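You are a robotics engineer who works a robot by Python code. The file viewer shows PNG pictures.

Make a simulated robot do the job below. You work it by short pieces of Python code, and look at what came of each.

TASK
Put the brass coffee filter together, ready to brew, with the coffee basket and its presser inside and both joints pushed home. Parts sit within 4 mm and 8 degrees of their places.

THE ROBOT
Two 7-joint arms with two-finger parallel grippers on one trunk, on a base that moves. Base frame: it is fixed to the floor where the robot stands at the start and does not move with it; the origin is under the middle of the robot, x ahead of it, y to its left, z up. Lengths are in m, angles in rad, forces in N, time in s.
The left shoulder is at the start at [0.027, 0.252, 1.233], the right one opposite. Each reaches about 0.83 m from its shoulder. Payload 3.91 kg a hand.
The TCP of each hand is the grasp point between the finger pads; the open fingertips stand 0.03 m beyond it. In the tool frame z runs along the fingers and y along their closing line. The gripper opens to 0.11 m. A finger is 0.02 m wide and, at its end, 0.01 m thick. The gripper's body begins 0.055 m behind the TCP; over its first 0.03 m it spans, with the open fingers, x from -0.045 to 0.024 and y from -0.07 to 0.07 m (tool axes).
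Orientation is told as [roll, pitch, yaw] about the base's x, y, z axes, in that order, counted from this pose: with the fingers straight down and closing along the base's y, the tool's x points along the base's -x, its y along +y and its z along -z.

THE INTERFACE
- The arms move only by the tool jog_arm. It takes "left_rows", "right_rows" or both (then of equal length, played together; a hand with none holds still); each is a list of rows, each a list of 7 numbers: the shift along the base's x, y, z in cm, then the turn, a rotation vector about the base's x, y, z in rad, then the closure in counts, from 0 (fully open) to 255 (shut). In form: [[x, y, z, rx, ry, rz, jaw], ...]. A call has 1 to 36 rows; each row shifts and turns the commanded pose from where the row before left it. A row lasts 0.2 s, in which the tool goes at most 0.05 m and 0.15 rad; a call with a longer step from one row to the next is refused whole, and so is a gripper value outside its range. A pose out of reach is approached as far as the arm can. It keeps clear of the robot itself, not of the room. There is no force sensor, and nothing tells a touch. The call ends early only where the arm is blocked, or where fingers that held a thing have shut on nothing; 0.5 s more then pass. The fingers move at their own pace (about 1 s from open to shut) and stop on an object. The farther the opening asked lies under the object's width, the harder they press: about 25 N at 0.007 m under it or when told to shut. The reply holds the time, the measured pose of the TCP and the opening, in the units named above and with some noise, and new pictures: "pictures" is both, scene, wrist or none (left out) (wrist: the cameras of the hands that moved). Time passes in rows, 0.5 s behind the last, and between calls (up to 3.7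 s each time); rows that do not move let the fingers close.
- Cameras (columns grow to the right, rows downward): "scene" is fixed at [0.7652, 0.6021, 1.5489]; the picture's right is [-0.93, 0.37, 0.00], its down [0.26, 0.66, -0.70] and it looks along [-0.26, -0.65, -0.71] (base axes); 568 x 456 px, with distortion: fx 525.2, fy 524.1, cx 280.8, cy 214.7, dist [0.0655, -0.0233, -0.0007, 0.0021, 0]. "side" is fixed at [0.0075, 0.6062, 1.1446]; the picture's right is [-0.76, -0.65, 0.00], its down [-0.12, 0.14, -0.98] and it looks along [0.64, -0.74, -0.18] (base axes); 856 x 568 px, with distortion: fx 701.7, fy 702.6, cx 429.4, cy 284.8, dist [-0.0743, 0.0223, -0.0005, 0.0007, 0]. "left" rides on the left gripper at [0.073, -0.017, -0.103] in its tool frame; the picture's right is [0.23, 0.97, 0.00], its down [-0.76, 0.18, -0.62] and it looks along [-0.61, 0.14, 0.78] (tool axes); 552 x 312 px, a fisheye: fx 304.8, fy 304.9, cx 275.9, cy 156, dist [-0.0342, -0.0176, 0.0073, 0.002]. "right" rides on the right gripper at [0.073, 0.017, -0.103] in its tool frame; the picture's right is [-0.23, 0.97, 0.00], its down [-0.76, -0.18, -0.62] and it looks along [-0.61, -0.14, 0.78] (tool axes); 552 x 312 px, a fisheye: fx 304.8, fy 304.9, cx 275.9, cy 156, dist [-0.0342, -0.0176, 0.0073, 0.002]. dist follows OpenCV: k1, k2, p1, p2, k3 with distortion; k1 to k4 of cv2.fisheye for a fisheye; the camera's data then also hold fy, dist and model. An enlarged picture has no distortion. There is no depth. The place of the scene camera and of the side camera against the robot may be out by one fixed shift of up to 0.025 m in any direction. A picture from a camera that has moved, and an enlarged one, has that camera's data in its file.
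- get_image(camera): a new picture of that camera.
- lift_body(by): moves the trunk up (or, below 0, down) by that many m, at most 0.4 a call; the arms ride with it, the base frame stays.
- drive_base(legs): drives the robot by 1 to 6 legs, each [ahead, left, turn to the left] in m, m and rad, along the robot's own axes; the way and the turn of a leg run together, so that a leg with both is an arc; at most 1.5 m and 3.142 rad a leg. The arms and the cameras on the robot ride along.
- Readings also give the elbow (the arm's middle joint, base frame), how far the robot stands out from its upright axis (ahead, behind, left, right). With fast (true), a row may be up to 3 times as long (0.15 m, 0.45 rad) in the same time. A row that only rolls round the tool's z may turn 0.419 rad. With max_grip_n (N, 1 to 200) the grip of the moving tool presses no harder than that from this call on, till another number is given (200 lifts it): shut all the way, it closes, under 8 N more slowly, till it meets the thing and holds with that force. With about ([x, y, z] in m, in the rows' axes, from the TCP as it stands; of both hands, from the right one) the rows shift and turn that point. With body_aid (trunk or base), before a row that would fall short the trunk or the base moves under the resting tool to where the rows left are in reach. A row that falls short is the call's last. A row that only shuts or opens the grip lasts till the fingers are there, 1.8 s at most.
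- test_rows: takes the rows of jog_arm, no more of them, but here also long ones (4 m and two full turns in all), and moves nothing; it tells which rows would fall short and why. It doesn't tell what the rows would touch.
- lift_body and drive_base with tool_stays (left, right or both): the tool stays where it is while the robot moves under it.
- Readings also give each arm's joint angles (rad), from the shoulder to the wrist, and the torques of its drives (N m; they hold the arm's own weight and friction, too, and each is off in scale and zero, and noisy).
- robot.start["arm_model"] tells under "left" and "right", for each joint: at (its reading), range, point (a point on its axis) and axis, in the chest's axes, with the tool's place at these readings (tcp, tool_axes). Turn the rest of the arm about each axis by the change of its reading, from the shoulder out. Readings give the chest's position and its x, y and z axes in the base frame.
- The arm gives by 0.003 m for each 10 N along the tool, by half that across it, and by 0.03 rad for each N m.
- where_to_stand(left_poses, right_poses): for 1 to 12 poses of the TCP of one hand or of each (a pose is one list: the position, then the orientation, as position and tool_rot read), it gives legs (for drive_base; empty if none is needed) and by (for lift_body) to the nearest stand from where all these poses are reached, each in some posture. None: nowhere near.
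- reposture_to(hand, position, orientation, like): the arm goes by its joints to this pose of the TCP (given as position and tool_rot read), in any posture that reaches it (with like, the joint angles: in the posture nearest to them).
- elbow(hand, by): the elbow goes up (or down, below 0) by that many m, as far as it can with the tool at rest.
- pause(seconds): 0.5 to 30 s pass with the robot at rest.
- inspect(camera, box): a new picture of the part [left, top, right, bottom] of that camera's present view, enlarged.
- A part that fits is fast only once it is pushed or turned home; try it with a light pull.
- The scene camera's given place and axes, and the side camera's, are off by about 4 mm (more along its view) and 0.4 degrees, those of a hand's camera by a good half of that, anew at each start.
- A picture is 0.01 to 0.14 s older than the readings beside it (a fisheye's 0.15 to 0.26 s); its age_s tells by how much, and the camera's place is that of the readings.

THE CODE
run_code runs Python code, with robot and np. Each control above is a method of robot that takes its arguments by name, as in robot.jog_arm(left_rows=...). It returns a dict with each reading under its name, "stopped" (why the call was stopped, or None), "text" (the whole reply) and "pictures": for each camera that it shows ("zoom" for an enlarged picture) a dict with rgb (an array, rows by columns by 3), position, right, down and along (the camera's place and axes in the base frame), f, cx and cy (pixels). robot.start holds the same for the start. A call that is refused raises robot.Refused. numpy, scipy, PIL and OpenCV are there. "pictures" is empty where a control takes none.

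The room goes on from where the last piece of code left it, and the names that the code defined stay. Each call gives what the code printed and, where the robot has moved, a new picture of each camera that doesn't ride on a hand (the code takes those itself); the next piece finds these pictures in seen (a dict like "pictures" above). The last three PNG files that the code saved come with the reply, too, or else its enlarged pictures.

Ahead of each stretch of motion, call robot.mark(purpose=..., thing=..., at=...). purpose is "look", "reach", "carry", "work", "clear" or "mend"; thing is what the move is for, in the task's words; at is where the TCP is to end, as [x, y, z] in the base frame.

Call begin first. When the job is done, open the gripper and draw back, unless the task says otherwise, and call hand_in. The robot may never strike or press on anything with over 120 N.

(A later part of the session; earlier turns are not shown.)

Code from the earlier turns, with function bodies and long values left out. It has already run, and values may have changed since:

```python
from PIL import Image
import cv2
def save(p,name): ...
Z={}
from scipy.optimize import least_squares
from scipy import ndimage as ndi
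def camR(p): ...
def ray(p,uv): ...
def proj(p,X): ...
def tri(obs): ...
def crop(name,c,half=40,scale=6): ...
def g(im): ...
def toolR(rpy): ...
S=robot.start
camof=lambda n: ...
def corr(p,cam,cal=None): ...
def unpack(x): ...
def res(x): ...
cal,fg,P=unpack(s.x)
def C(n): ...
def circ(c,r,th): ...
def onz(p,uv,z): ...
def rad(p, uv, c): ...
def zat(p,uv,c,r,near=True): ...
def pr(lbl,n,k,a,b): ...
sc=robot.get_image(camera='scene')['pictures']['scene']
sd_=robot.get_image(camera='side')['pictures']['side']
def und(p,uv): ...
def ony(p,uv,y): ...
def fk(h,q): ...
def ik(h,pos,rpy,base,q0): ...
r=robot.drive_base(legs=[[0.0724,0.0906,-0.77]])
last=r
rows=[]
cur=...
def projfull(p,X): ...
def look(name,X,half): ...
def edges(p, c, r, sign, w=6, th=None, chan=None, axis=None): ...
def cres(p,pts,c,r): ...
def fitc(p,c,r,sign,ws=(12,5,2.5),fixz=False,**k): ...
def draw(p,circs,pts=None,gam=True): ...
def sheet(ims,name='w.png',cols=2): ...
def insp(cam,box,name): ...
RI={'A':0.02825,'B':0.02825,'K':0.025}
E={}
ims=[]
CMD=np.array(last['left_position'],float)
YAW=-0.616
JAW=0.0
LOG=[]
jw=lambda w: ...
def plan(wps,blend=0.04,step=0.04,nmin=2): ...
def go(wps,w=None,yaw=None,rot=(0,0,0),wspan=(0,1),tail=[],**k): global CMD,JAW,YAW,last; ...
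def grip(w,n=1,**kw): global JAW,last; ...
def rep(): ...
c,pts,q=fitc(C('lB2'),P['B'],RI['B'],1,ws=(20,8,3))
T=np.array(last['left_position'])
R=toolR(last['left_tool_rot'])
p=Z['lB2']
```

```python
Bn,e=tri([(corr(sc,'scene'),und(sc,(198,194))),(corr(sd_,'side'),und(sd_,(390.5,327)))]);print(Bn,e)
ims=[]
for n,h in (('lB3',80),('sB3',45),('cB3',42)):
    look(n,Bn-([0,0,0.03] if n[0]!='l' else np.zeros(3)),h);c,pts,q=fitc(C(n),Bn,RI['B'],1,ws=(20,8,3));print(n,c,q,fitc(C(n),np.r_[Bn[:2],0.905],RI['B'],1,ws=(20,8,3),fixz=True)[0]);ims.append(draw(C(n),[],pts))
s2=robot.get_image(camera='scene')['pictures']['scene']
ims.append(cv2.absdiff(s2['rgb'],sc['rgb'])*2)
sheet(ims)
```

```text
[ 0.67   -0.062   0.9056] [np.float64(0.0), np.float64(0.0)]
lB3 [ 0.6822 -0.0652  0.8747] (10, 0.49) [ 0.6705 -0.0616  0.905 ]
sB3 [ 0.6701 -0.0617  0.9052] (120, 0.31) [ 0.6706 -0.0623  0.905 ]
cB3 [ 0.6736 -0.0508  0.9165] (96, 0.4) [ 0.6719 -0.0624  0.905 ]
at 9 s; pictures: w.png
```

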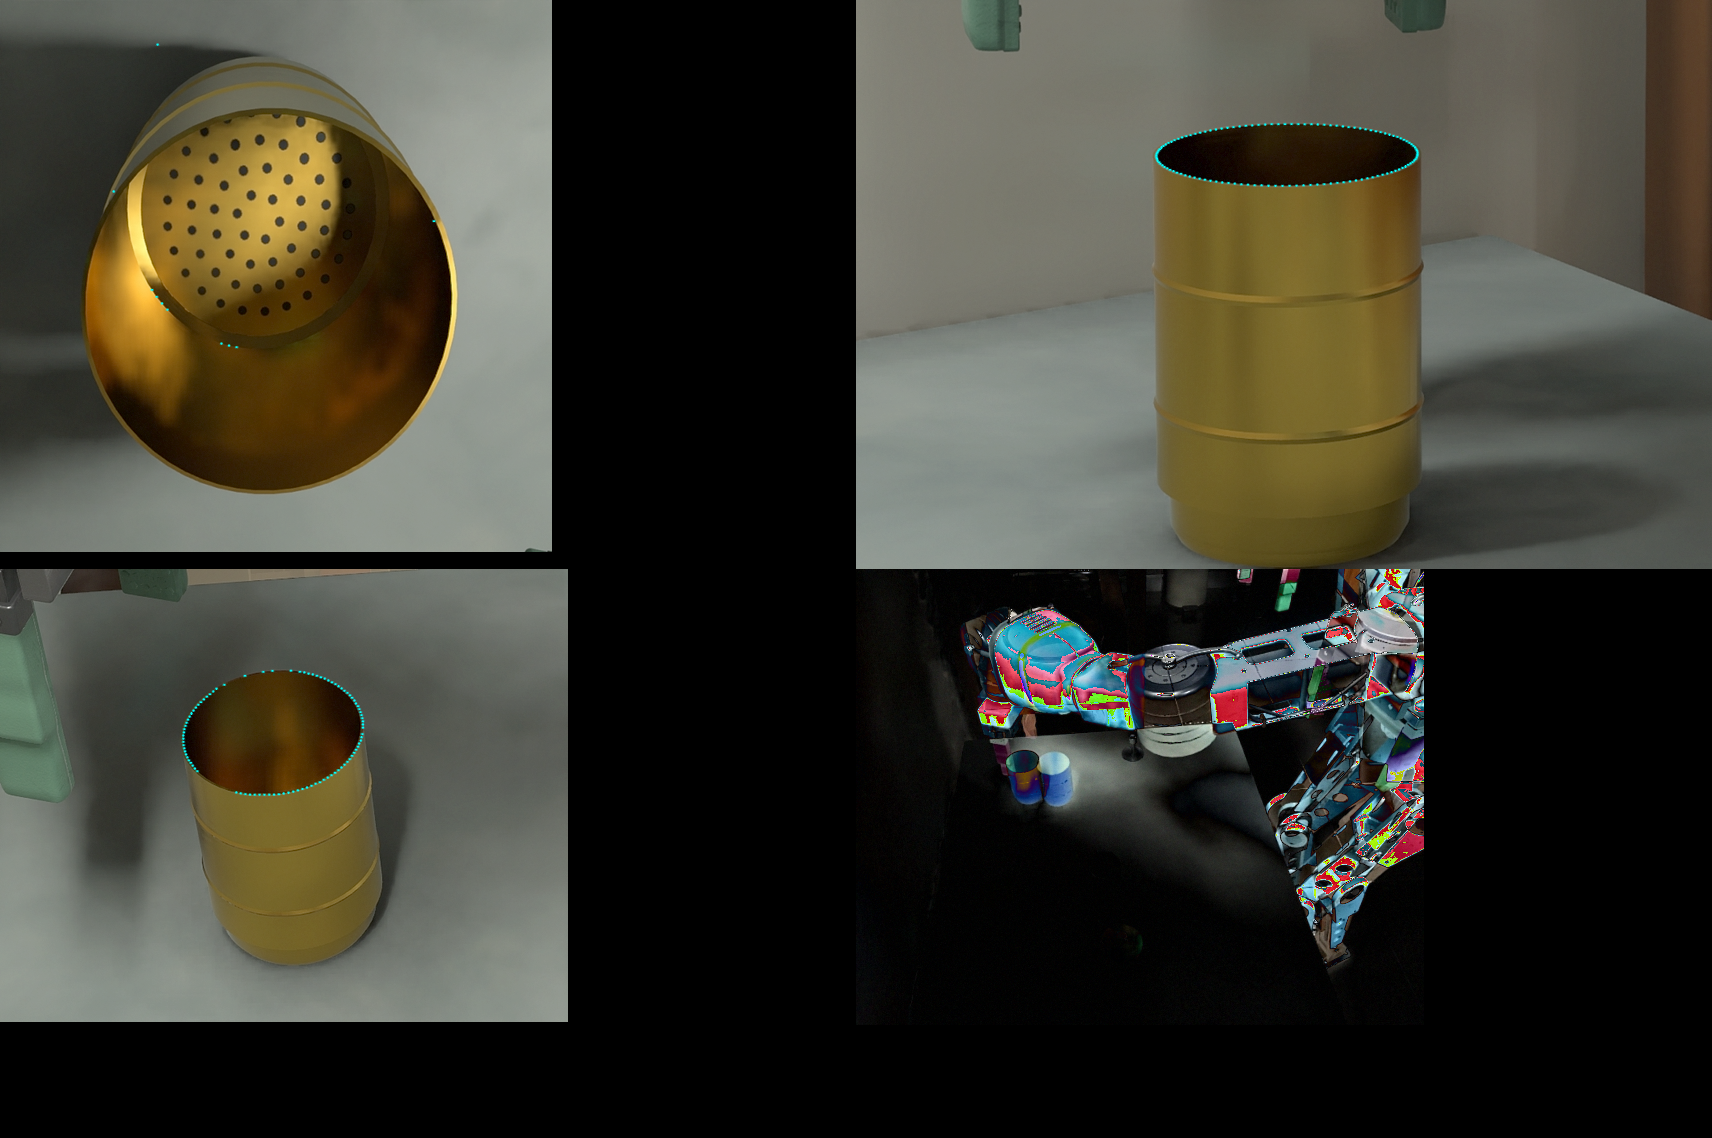

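```python
T0=np.array(S['left_position']);Rt0=toolR(S['left_tool_rot']);pc=C('lF1')
MP=Rt0.T@(pc['position']-T0);MR=camR(pc)@Rt0;print(MP)
POSE={}
_look=look
def look(name,X,half):
    POSE[name]=(CMD.copy(),YAW);return _look(name,X,half)
MR0=np.array([[0.2279,0.9737,0.002],[-0.7611,0.1795,-0.6233],[-0.6073,0.1406,0.7819]])
def H(name):
    # hand picture placed by the commanded pose
    T,yaw=POSE[name];R=toolR([0,0,yaw]);q=dict(Z[name]);q['position']=T+R@MP;q['right'],q['down'],q['along']=MR@R.T;return q
def init(p,uvs,r,c): return least_squares(lambda x:cres(p,np.array(uvs,float),x,r),c,x_scale=0.001).x
POSE['lB3']=(CMD.copy(),YAW)
for p in (C('lB3'),H('lB3')):
    c0=init(p,[(86,300),(452,295),(268,490),(268,114)],0.02825,Bn);c,pts,q=fitc(p,c0,0.02825,0,ws=(2.5,2));print(c0,c,q)
Bh=c
print('floor',init(p,[(127,210),(390,215),(260,350),(180,318)],0.02825,c-[0,0,0.07]))
o=[onz(p,uv,z) for z in (0.832,) for uv in [(141,210),(376,215),(260,336)]];print([np.linalg.norm(x[:2]-c[:2]) for x in o])
sheet([draw(p,[],pts)],cols=1)
```

```text
[ 0.074  -0.0189 -0.1012]
[ 0.6939 -0.0721  0.9053] [ 0.6939 -0.0722  0.9053] (118, 0.18)
[ 0.6921 -0.0722  0.9062] [ 0.692  -0.0723  0.9062] (118, 0.21)
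floor [ 0.6917 -0.0724  0.8357]
[np.float64(0.02593442844908956), np.float64(0.025466404414036758), np.float64(0.026290090250657615)]
at 9 s; pictures: w.png
```

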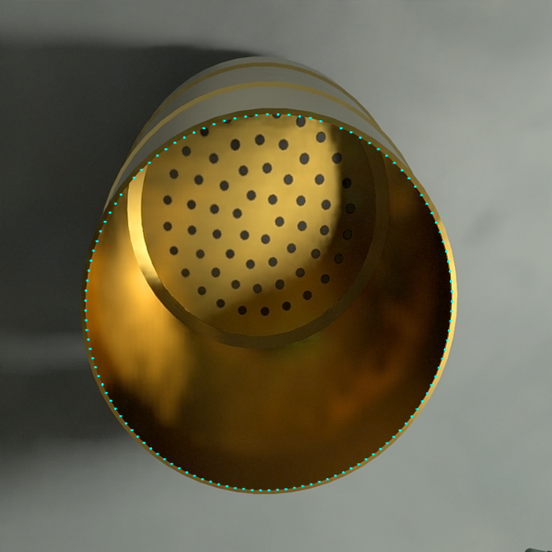

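```python
print([Z[n]['age_s'] for n in ('lB3','sB3','cB3')])
last=robot.pause(seconds=1.0);rep()
ims=[]
for n,h in (('lB3',80),('sB3',45),('cB3',42)):
    look(n,Bn-([0,0,0.03] if n[0]!='l' else np.zeros(3)),h);c,pts,q=fitc(C(n),Bn,RI['B'],1,ws=(20,8,3));print(n,c,q,fitc(C(n),np.r_[Bn[:2],0.905],RI['B'],1,ws=(20,8,3),fixz=True)[0]);ims.append(draw(C(n),[],pts))
ims.append(robot.get_image(camera='left')['pictures']['left']['rgb'])
sheet(ims)
```

```text
[0.176, 0.094, 0.103]
t 10.4 cmd [ 0.7188 -0.086   0.95  ] pos [0.7204, -0.0863, 0.9513] rot [0.002, 0.002, -0.616] w 0.0859 stop None 
   q [1.623, 0.511, -1.503, 1.04, 1.44, -1.466, 0.532] tq [19.51, 1.67, 6.29, 0.32, 0.0, -0.05, -0.06] elbow [0.5663, 0.1808, 1.1765] chest [0.081, 0.0458, 1.238]
lB3 [ 0.6658 -0.0582  0.9058] (62, 0.15) [ 0.6661 -0.0582  0.905 ]
sB3 [ 0.6647 -0.0587  0.9053] (120, 0.31) [ 0.6656 -0.0596  0.905 ]
cB3 [ 0.6673 -0.0466  0.9172] (100, 0.47) [ 0.6653 -0.0589  0.905 ]
at 10 s; pictures: scene, side, w.png
```

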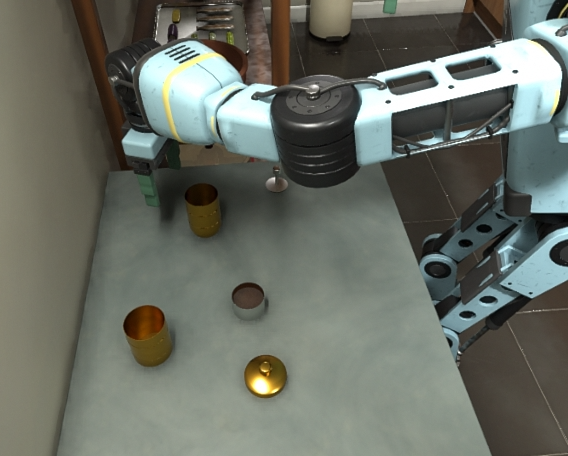

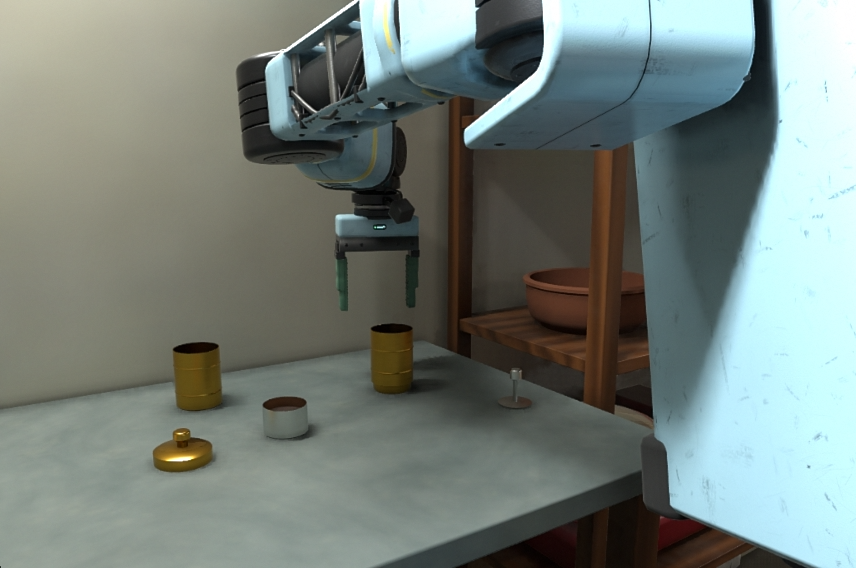

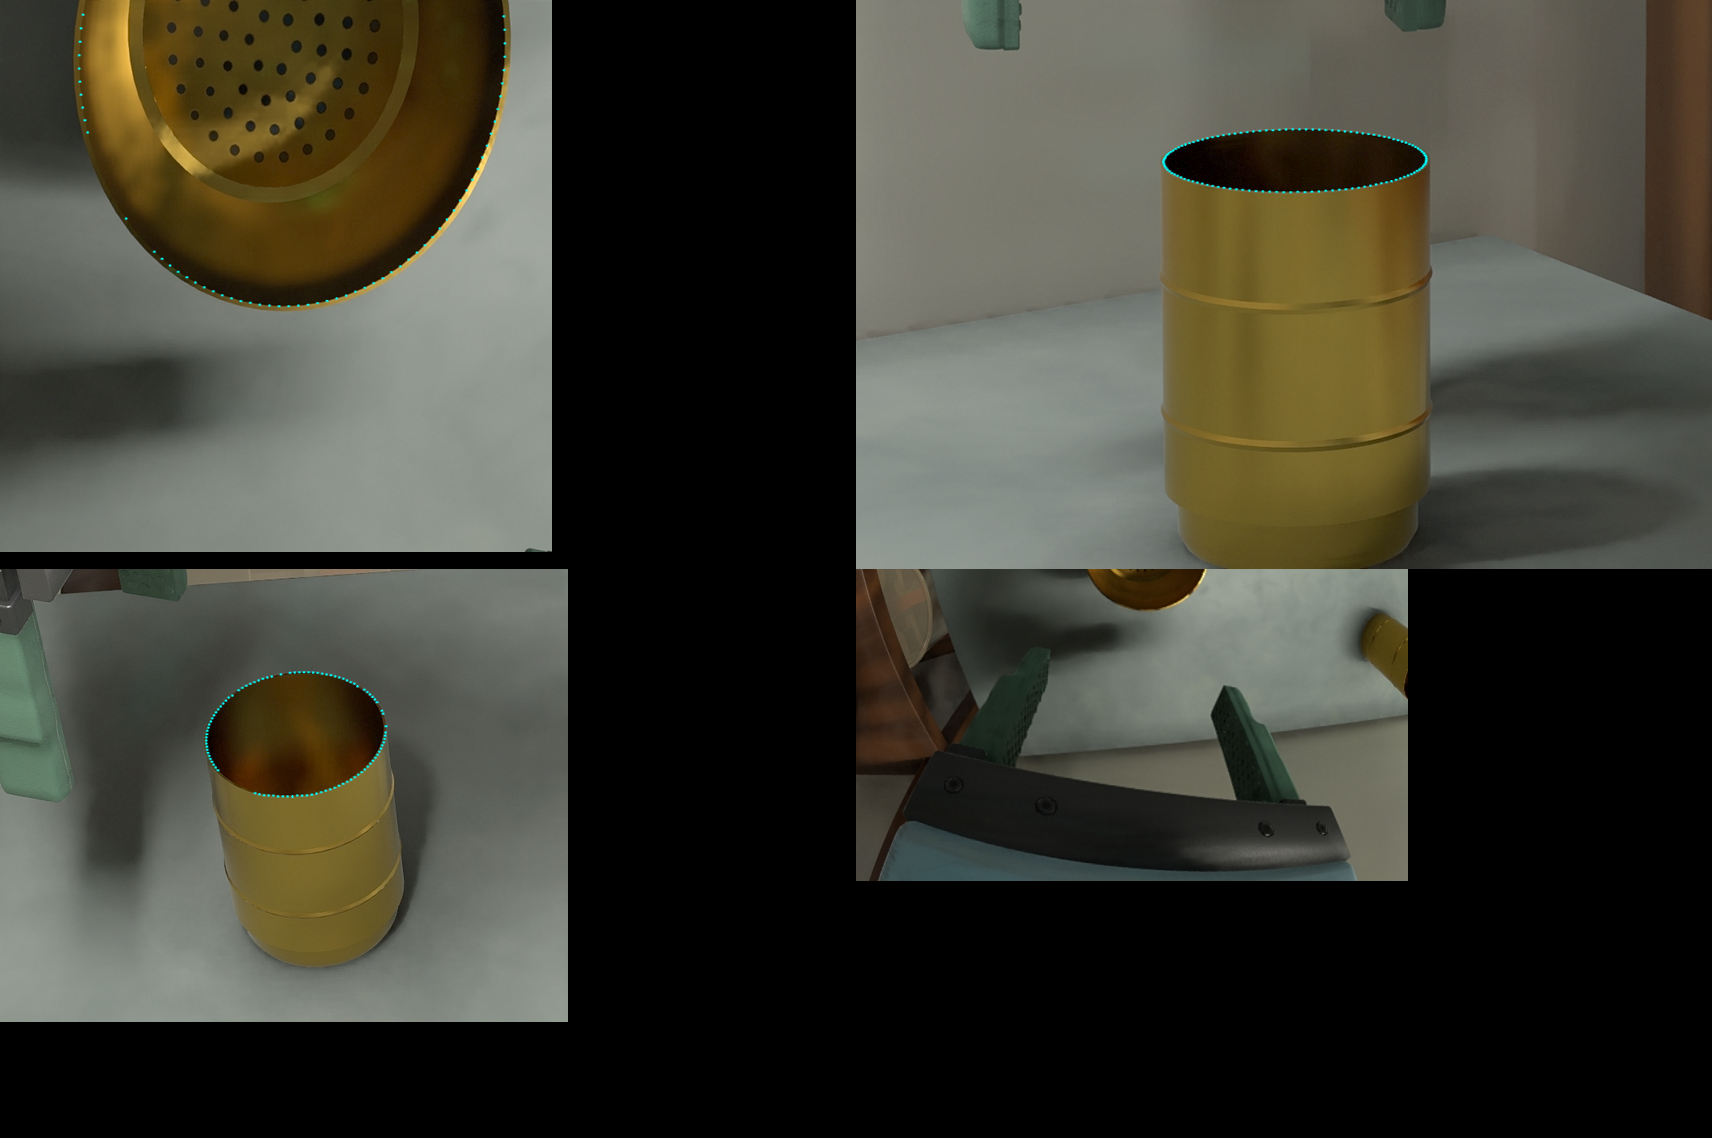

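```python
c,pts,q=fitc(H('lB3'),[0.664,-0.0583,0.9062],RI['B'],1,ws=(8,3,2));print(c,q);Bh=c
robot.mark(purpose='reach',thing='upper chamber of the brass coffee filter',at=[float(c[0]),float(c[1]),0.886])
go([[c[0],c[1],0.95],[c[0],c[1],0.886]],blend=0.018,step=0.03)
look('lB4',[c[0],c[1],0.89],125);look('sB4',[c[0],c[1],0.875],60);look('cB4',[c[0],c[1],0.86],45)
c,pts,q=fitc(H('lB4'),Bh,RI['B'],1,ws=(10,4,2));print(c,q)
c2,pts2,q=fitc(C('sB4'),[0.6647,-0.0587,0.9053],RI['B'],1,ws=(10,4,2));print(c2,q)
sheet([draw(H('lB4'),[],pts),draw(C('sB4'),[],pts2),g(Z['cB4']['rgb'])])
```

```text
[ 0.6641 -0.0582  0.9063] (62, 0.14)
t 12.1 cmd [ 0.6641 -0.0582  0.886 ] pos [0.6647, -0.0577, 0.8857] rot [0.002, 0.002, -0.616] w 0.0859 stop None 
   q [1.52, 0.637, -1.569, 1.339, 1.375, -1.351, 0.724] tq [17.17, 1.67, 6.67, 0.54, -0.09, 0.04, 0.01] elbow [0.5693, 0.2261, 1.1482] chest [0.0818, 0.0464, 1.2367]
[ 0.6636 -0.0578  0.9077] (71, 0.34)
[ 0.6656 -0.0595  0.9051] (120, 0.24)
at 12 s; pictures: scene, side, w.png
```

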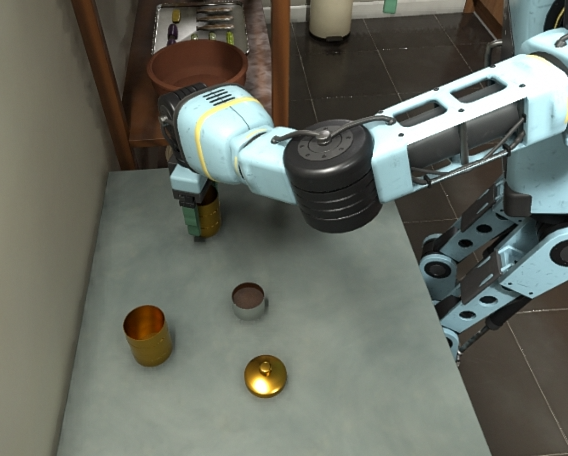

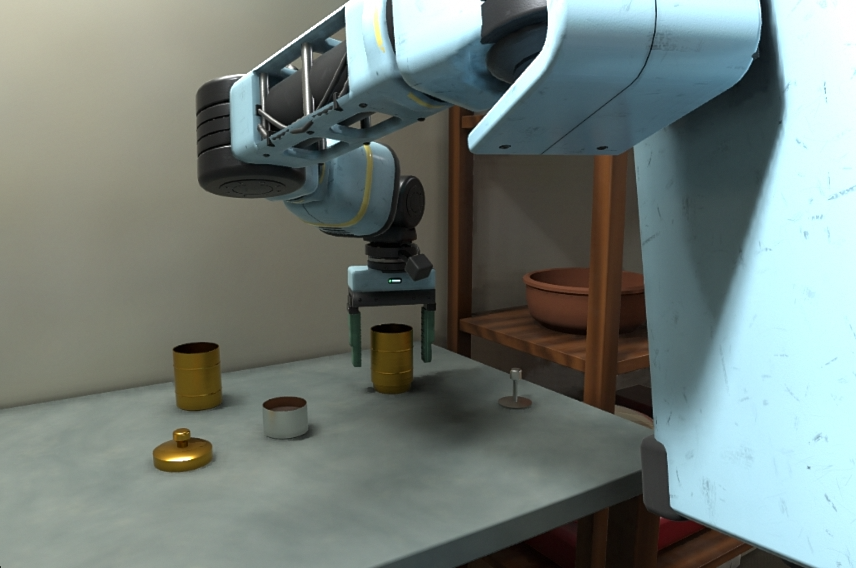

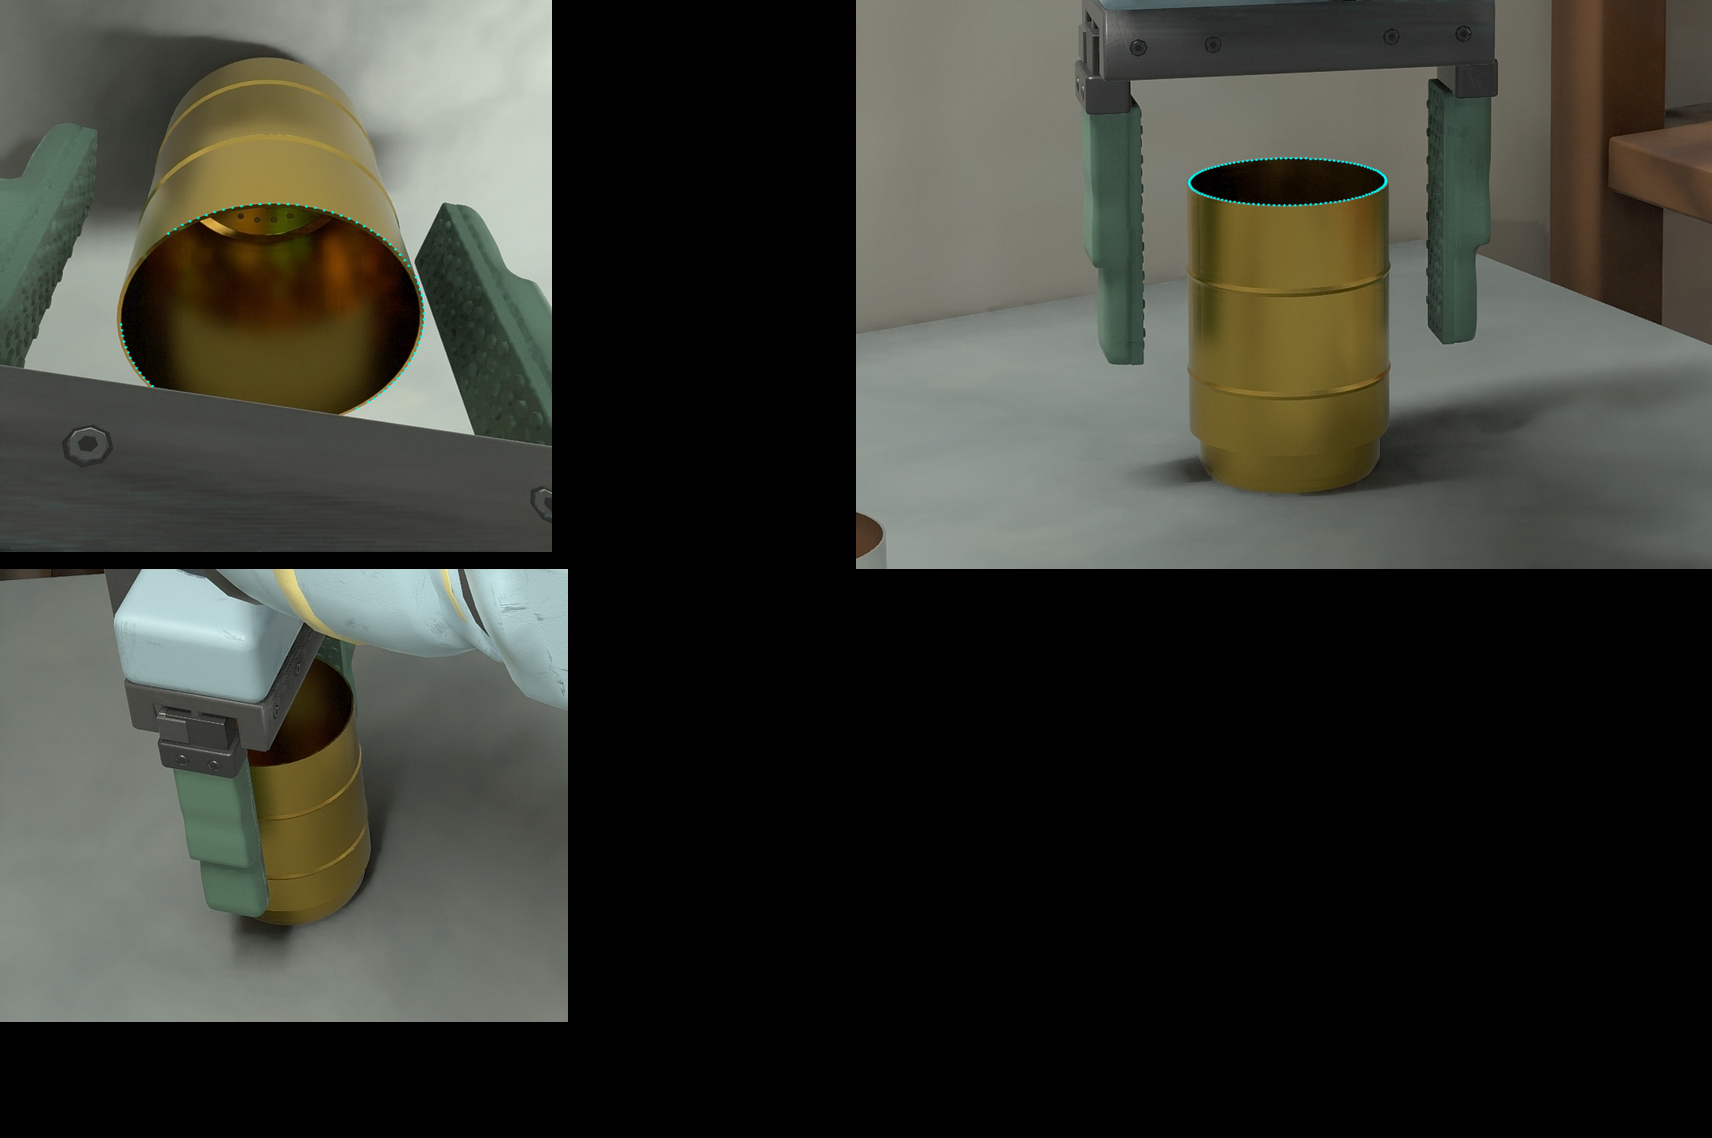

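```python
grip(0.0)
assert 0.05<last['left_grip_width']<0.062
robot.mark(purpose='carry',thing='upper chamber of the brass coffee filter',at=[0.808,0.1535,0.948])
go([[CMD[0],CMD[1],0.995],[0.808,0.1535,0.995],[0.808,0.1535,0.970]],blend=0.06)
look('lA5',P['A']+[0,0,0.02],75);look('lB5',CMD+[0,0,0.02],100);look('sA5',P['A']+[0,0,0.03],65);look('cA5',P['A'],45)
sheet([g(Z[n]['rgb']) for n in ('lA5','sA5','lB5','cA5')])
```

```text
t 13.2 cmd [ 0.6641 -0.0582  0.886 ] pos [0.6647, -0.0577, 0.8855] rot [0.002, 0.002, -0.616] w 0.0574 stop None 
   q [1.52, 0.637, -1.569, 1.339, 1.375, -1.351, 0.724] tq [17.5, 1.95, 6.96, 0.78, 0.03, 0.02, -0.06] elbow [0.5693, 0.2261, 1.1482] chest [0.0818, 0.0464, 1.2367]
t 16.3 cmd [0.808  0.1535 0.97  ] pos [0.809, 0.1551, 0.9705] rot [0.002, 0.002, -0.616] w 0.0574 stop None 
   q [1.635, 0.988, -1.503, 1.11, 1.517, -1.456, 0.122] tq [16.11, 3.21, 7.12, -0.06, -0.01, 0.01, 0.0] elbow [0.5616, 0.3371, 1.1977] chest [0.0827, 0.0457, 1.2378]
at 16 s; pictures: scene, side, w.png
```

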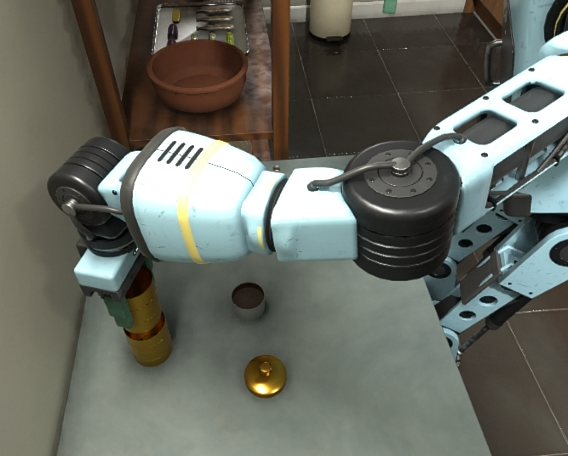

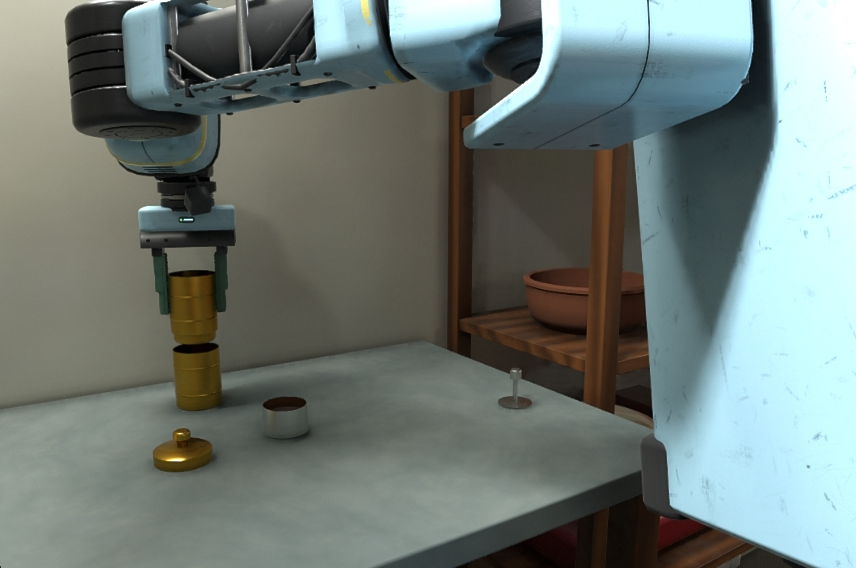

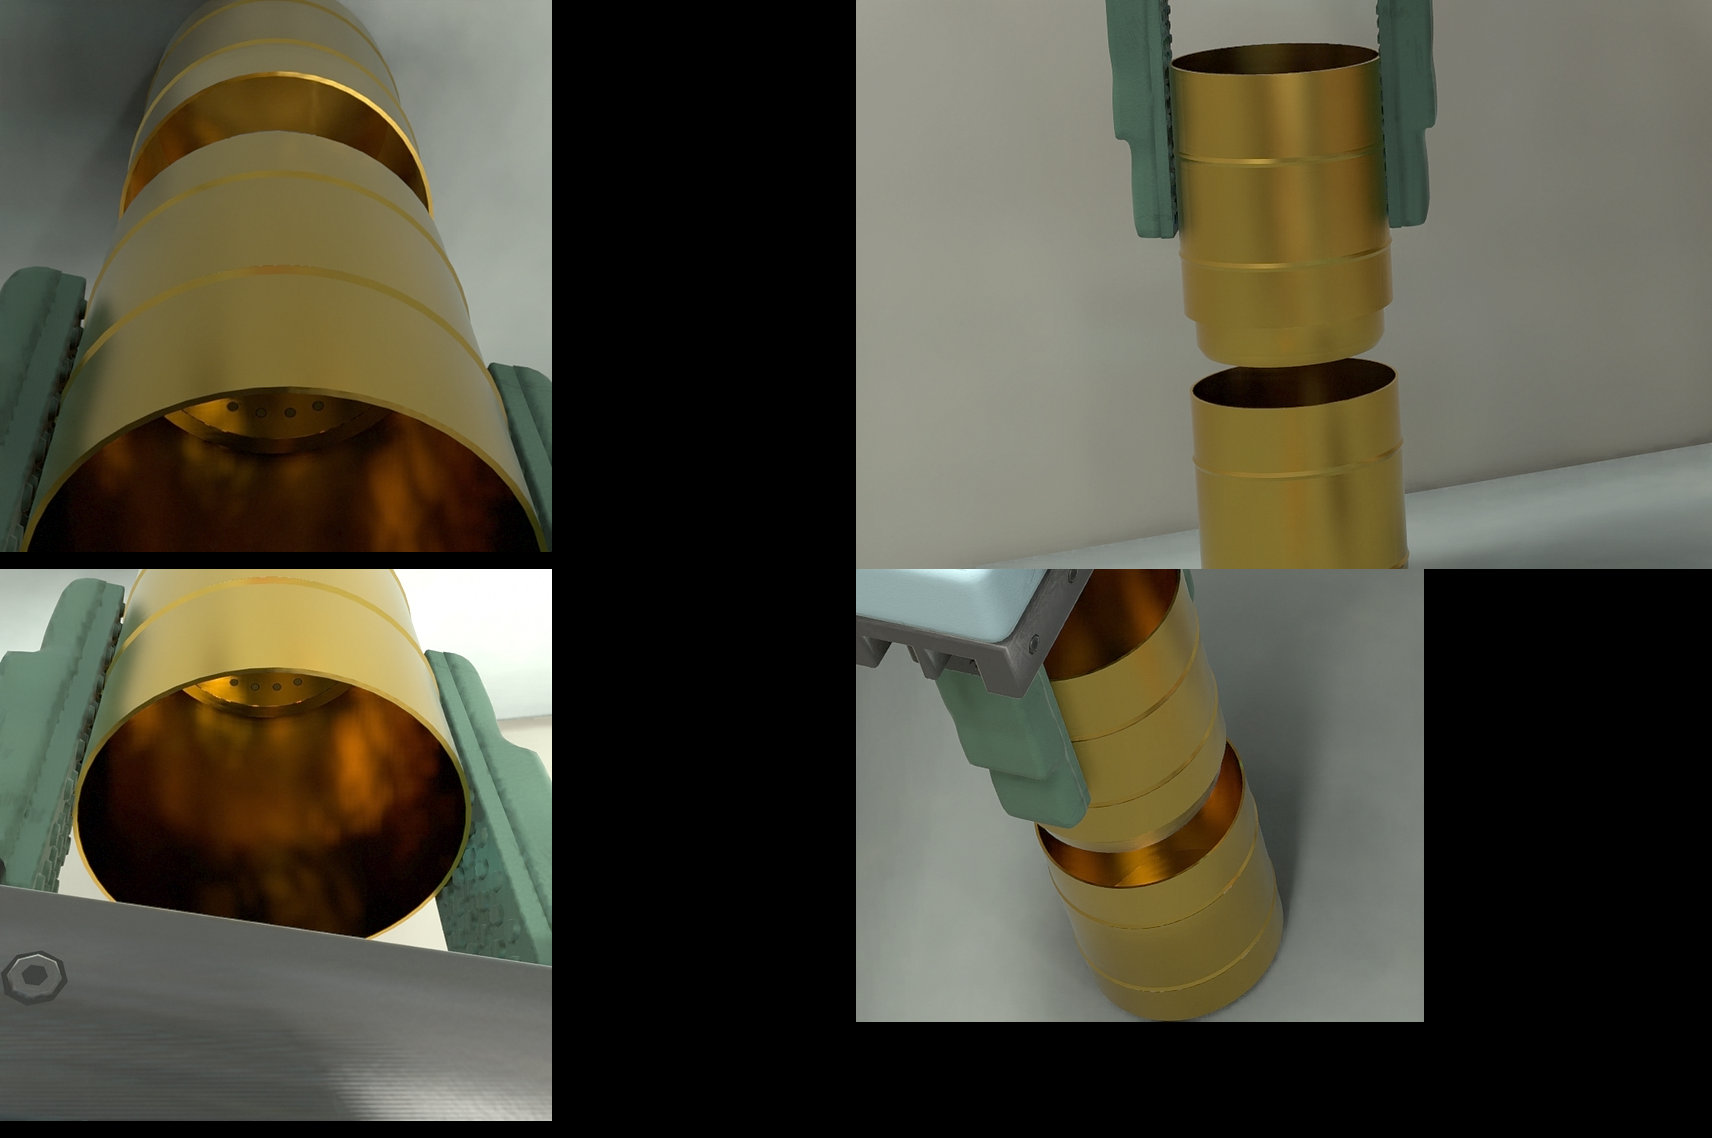

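```python
def arc(p,c,half=1.2,far=False):
    a=np.arctan2(p['position'][1]-c[1],p['position'][0]-c[0])+(np.pi if far else 0);return a+np.linspace(-half,half,80)
p=H('lB5');cB,ptsB,q=fitc(p,init(p,[(78,240),(466,245),(280,105)],0.02825,CMD+[0,0,0.02]),0.02825,1,ws=(4,2));print('B rim',cB,q)
p=H('lA5');cA,ptsA,q=fitc(p,init(p,[(124,210),(426,200),(278,76)],0.02825,P['A']),0.02825,1,ws=(4,2),th=arc(p,P['A'],1.5));print('A rim',cA,q)
cS,ptsS,q=fitc(p,cB-[0,0,0.0728],0.02905,-1,ws=(8,3),th=arc(p,P['A'],0.9),fixz=True);print('B shoulder',cS,q)
ps=C('sA5');a1,_,q=fitc(ps,P['A'],0.02825,1);print('side A',a1,q);b1,_,q=fitc(ps,P['A']+[0,0,0.096],0.02825,1);print('side B',b1,q, rad(ps,proj(ps,b1)[0],a1))
dz=rad(ps,proj(ps,b1)[0],a1)[1]-a1[2]
print('A rim fixz',fitc(p,np.r_[cA[:2],cB[2]-dz],0.02825,1,ws=(4,2),th=arc(p,P['A'],1.5),fixz=True)[::2])
pc=C('cA5');a2,pa,q=fitc(pc,P['A'],0.02825,0,ws=(3,2),th=arc(pc,P['A'],1.5),fixz=True);b2,pb,q2=fitc(pc,P['A']+[0,0,dz-0.0728],0.02905,0,ws=(6,3),th=arc(pc,P['A'],1.0),fixz=True);print('scene',a2,q,b2,q2)
sheet([draw(p,[],np.vstack([ptsA,ptsS])),draw(pc,[],np.vstack([pa,pb]))])
```

```text
B rim [0.8087 0.1532 0.9912] (81, 0.25)
A rim [0.807  0.154  0.8932] (67, 0.16)
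B shoulder [0.8087 0.1531 0.9184] (78, 0.28)
side A [0.8085 0.1533 0.894 ] (99, 0.26)
side B [0.8142 0.1504 0.9895] (120, 0.2) [0.0003 0.9905]
A rim fixz (array([0.8067, 0.1542, 0.8947]), (65, 0.49))
scene [0.8094 0.1533 0.8936] (63, 0.4) [0.8105 0.152  0.9172] (69, 0.3)
at 16 s; pictures: w.png
```

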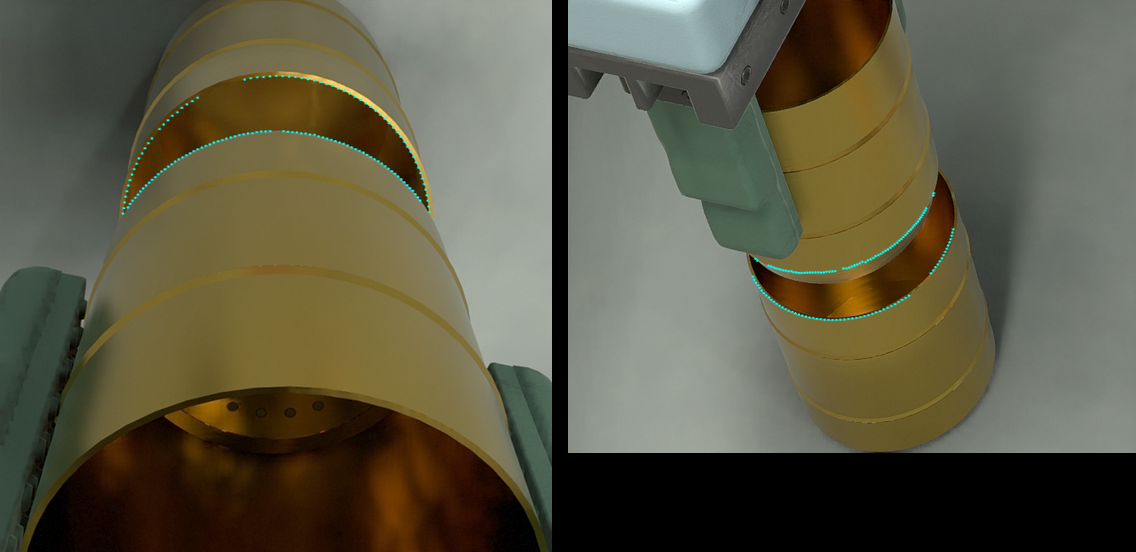

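```python
AX=np.array([0.8064,0.1545])
robot.mark(purpose='work',thing='upper chamber pushed home into the lower chamber',at=[*map(float,AX),0.940])
go([[*AX,0.965],[*AX,0.940]],blend=0.003,step=0.006)
look('lA6',P['A']+[0,0,0.0],75);look('sA6',P['A']+[0,0,0.0],72);look('sJ6',P['A'],35)
ps=C('sA6');b1,_,q=fitc(ps,P['A']+[0,0,0.074],0.02825,1);print('side B',b1,q, rad(ps,proj(ps,b1)[0],a1))
look('lB6',CMD+[0,0,0.02],100);print(fitc(H('lB6'),CMD+[0.0007,-0.0003,0.0212],0.02825,1,ws=(15,6,2))[0]-CMD)
sheet([g(Z[n]['rgb']) for n in ('sA6','sJ6','lA6','lB6')])
```

```text
t 18.2 cmd [0.8064 0.1545 0.94  ] pos [0.8078, 0.1548, 0.9479] rot [0.0, 0.001, -0.616] w 0.0572 stop None 
   q [1.588, 0.974, -1.497, 1.084, 1.513, -1.412, 0.112] tq [7.34, 0.79, 2.69, -0.15, 0.09, 0.55, -0.04] elbow [0.562, 0.3328, 1.1861] chest [0.0814, 0.0465, 1.2382]
side B [0.8126 0.1514 0.9666] (120, 0.19) [0.0004 0.9674]
[ 0.0008 -0.0003  0.0212]
at 18 s; pictures: scene, side, w.png
```

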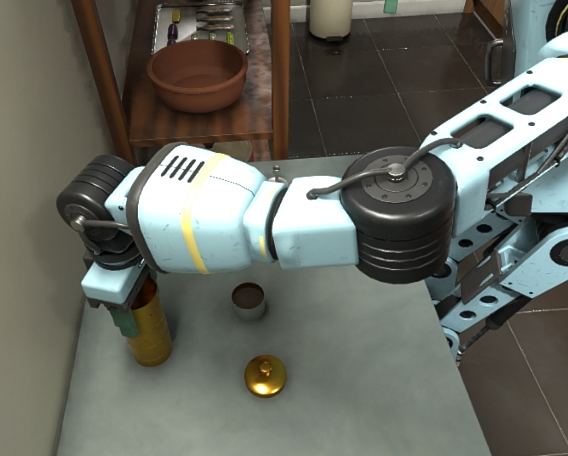

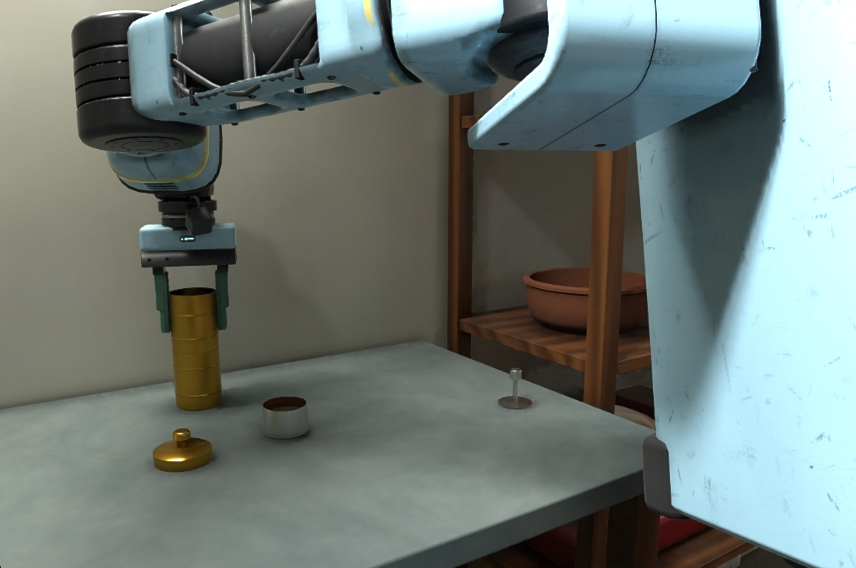

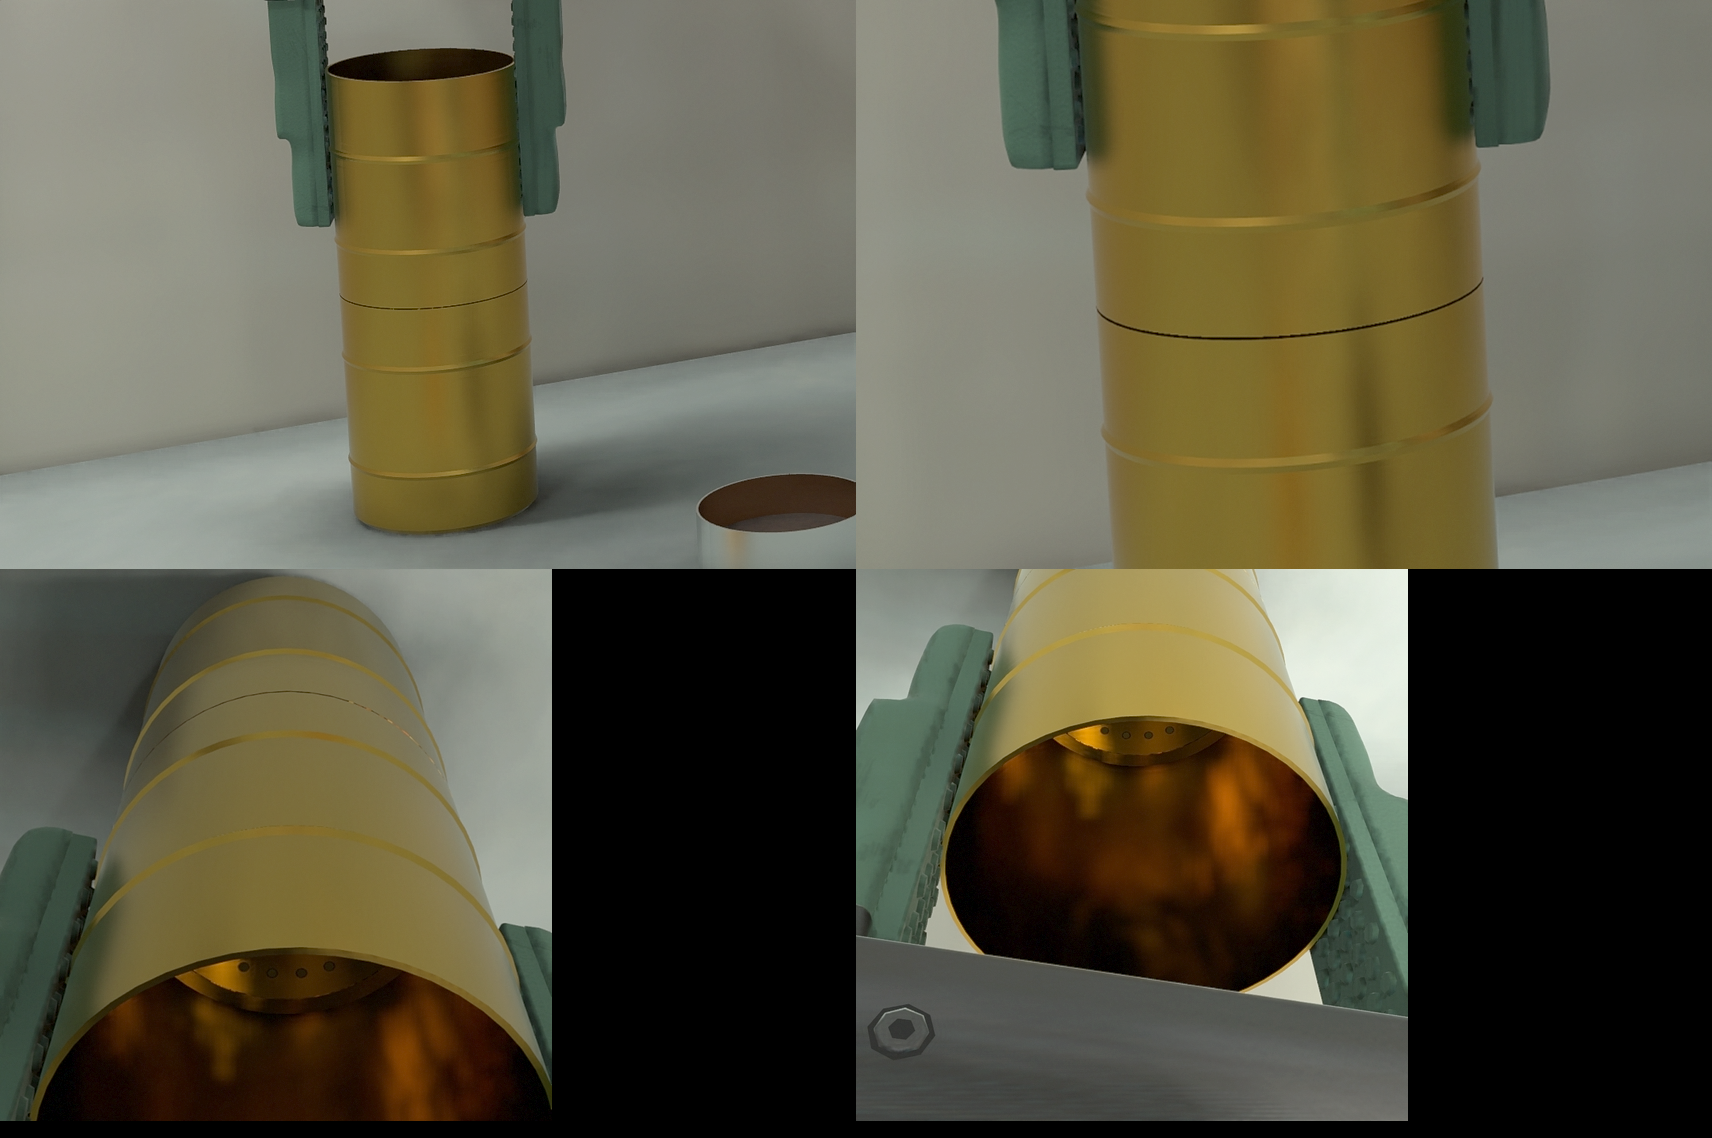

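```python
look('sF6',[*P['A'][:2],0.857],45)
robot.mark(purpose='work',thing='light pull on the joint between the chambers',at=[*map(float,AX),0.952])
go([[*AX,0.952]],step=0.006)
look('sF7',[*P['A'][:2],0.857],45)
sheet([g(Z[n]['rgb']) for n in ('sF6','sF7')])
```

```text
t 19.4 cmd [0.8064 0.1545 0.952 ] pos [0.8078, 0.1555, 0.9519] rot [0.002, 0.002, -0.616] w 0.0571 stop None 
   q [1.595, 0.983, -1.494, 1.1, 1.508, -1.424, 0.119] tq [16.6, 3.43, 7.08, -0.04, 0.01, -0.01, -0.06] elbow [0.561, 0.3353, 1.1903] chest [0.0822, 0.0464, 1.238]
at 19 s; pictures: scene, side, w.png
```

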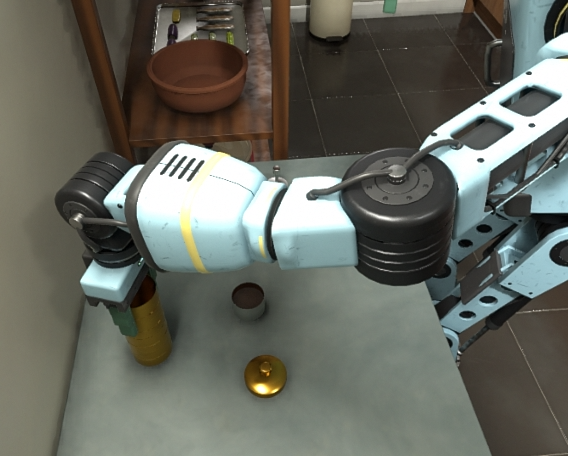

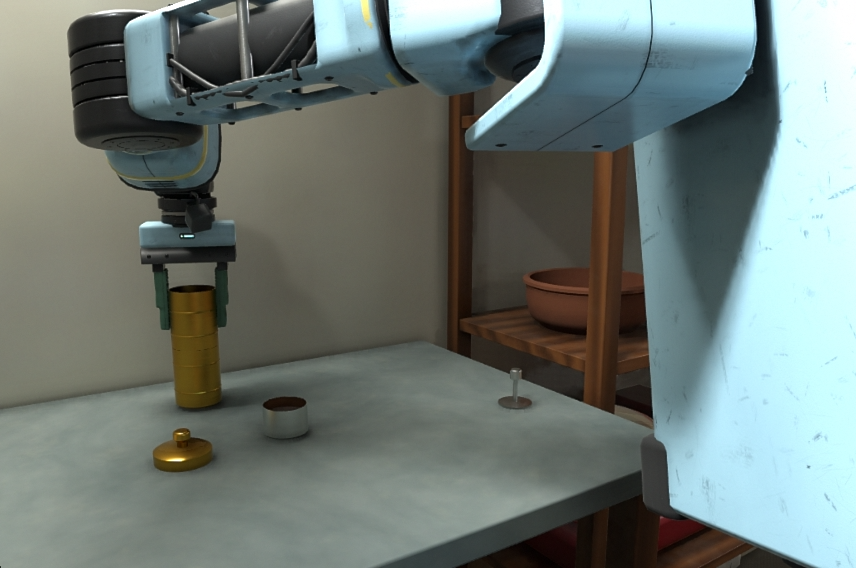

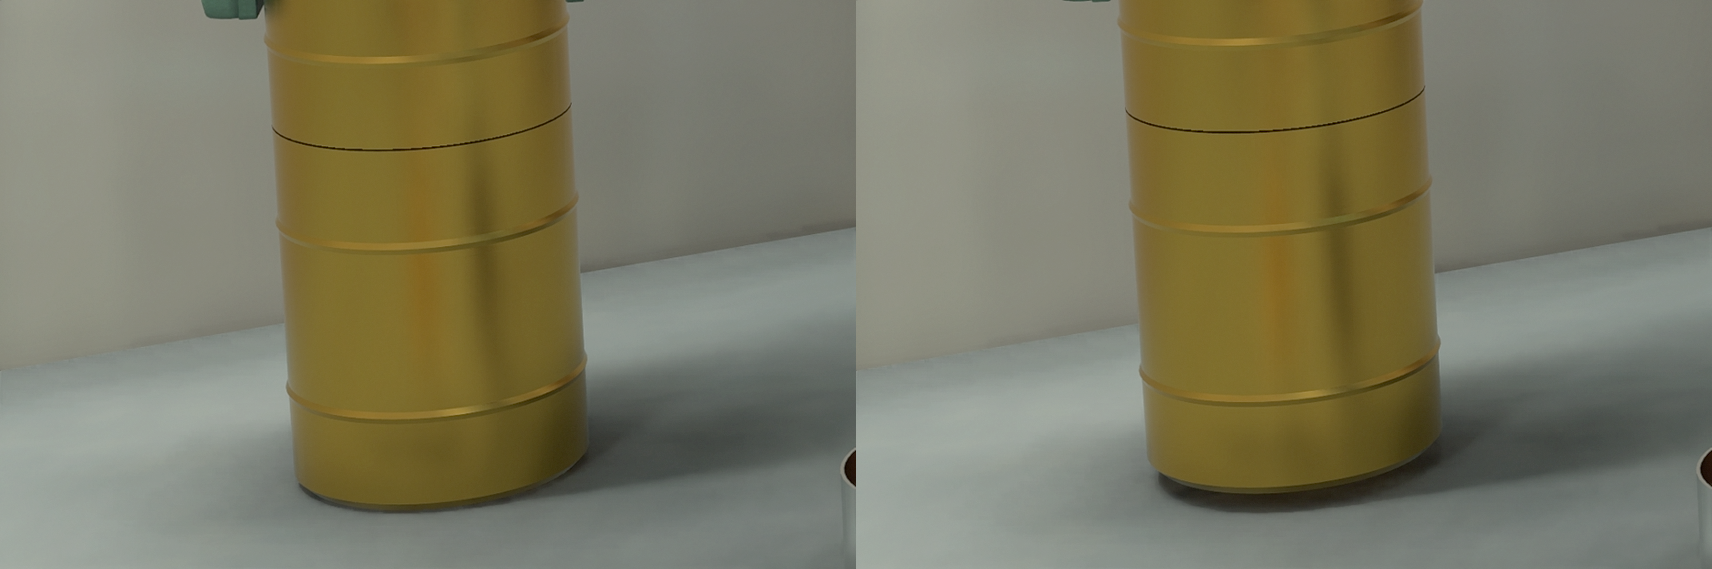

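```python
robot.mark(purpose='carry',thing='joined chambers of the brass coffee filter',at=[*map(float,AX),0.9465])
go([[*AX,0.9465]],step=0.006,tail=[0.0,0.08])
robot.mark(purpose='reach',thing='coffee basket',at=[0.6485,0.136,0.874])
go([[*AX,1.035],[0.6485,0.136,0.99],[0.6485,0.136,0.893]],blend=0.04,w=0.016,wspan=(0.35,0.8))
look('lK8',P['K'],85);look('sK8',P['K']+[0,0,0.01],45);look('cK8',P['K'],42)
p=H('lK8');cK,pts,q=fitc(p,[0.6485,0.136,0.8545],0.025,1,ws=(20,8,3));print(cK,q)
sheet([draw(p,[],pts),g(Z['sK8']['rgb']),g(Z['cK8']['rgb'])])
```

```text
t 20.4 cmd [0.8064 0.1545 0.9465] pos [0.8058, 0.1542, 0.9463] rot [0.002, 0.001, -0.616] w 0.0792 stop None 
   q [1.583, 0.979, -1.492, 1.096, 1.506, -1.414, 0.12] tq [15.71, 3.0, 6.75, -0.32, 0.0, -0.11, -0.05] elbow [0.5608, 0.3362, 1.1884] chest [0.0822, 0.0464, 1.2381]
t 23.4 cmd [0.6485 0.136  0.893 ] pos [0.6483, 0.136, 0.8933] rot [-0.003, 0.004, -0.614] w 0.0158 stop None 
   q [1.473, 1.197, -1.6, 1.801, 1.368, -1.265, 0.639] tq [10.76, 3.92, 7.28, 0.61, -0.07, 0.02, -0.07] elbow [0.5324, 0.4034, 1.1853] chest [0.0821, 0.0465, 1.2381]
[0.6496 0.1358 0.8534] (87, 0.17)
at 23 s; pictures: scene, side, w.png
```

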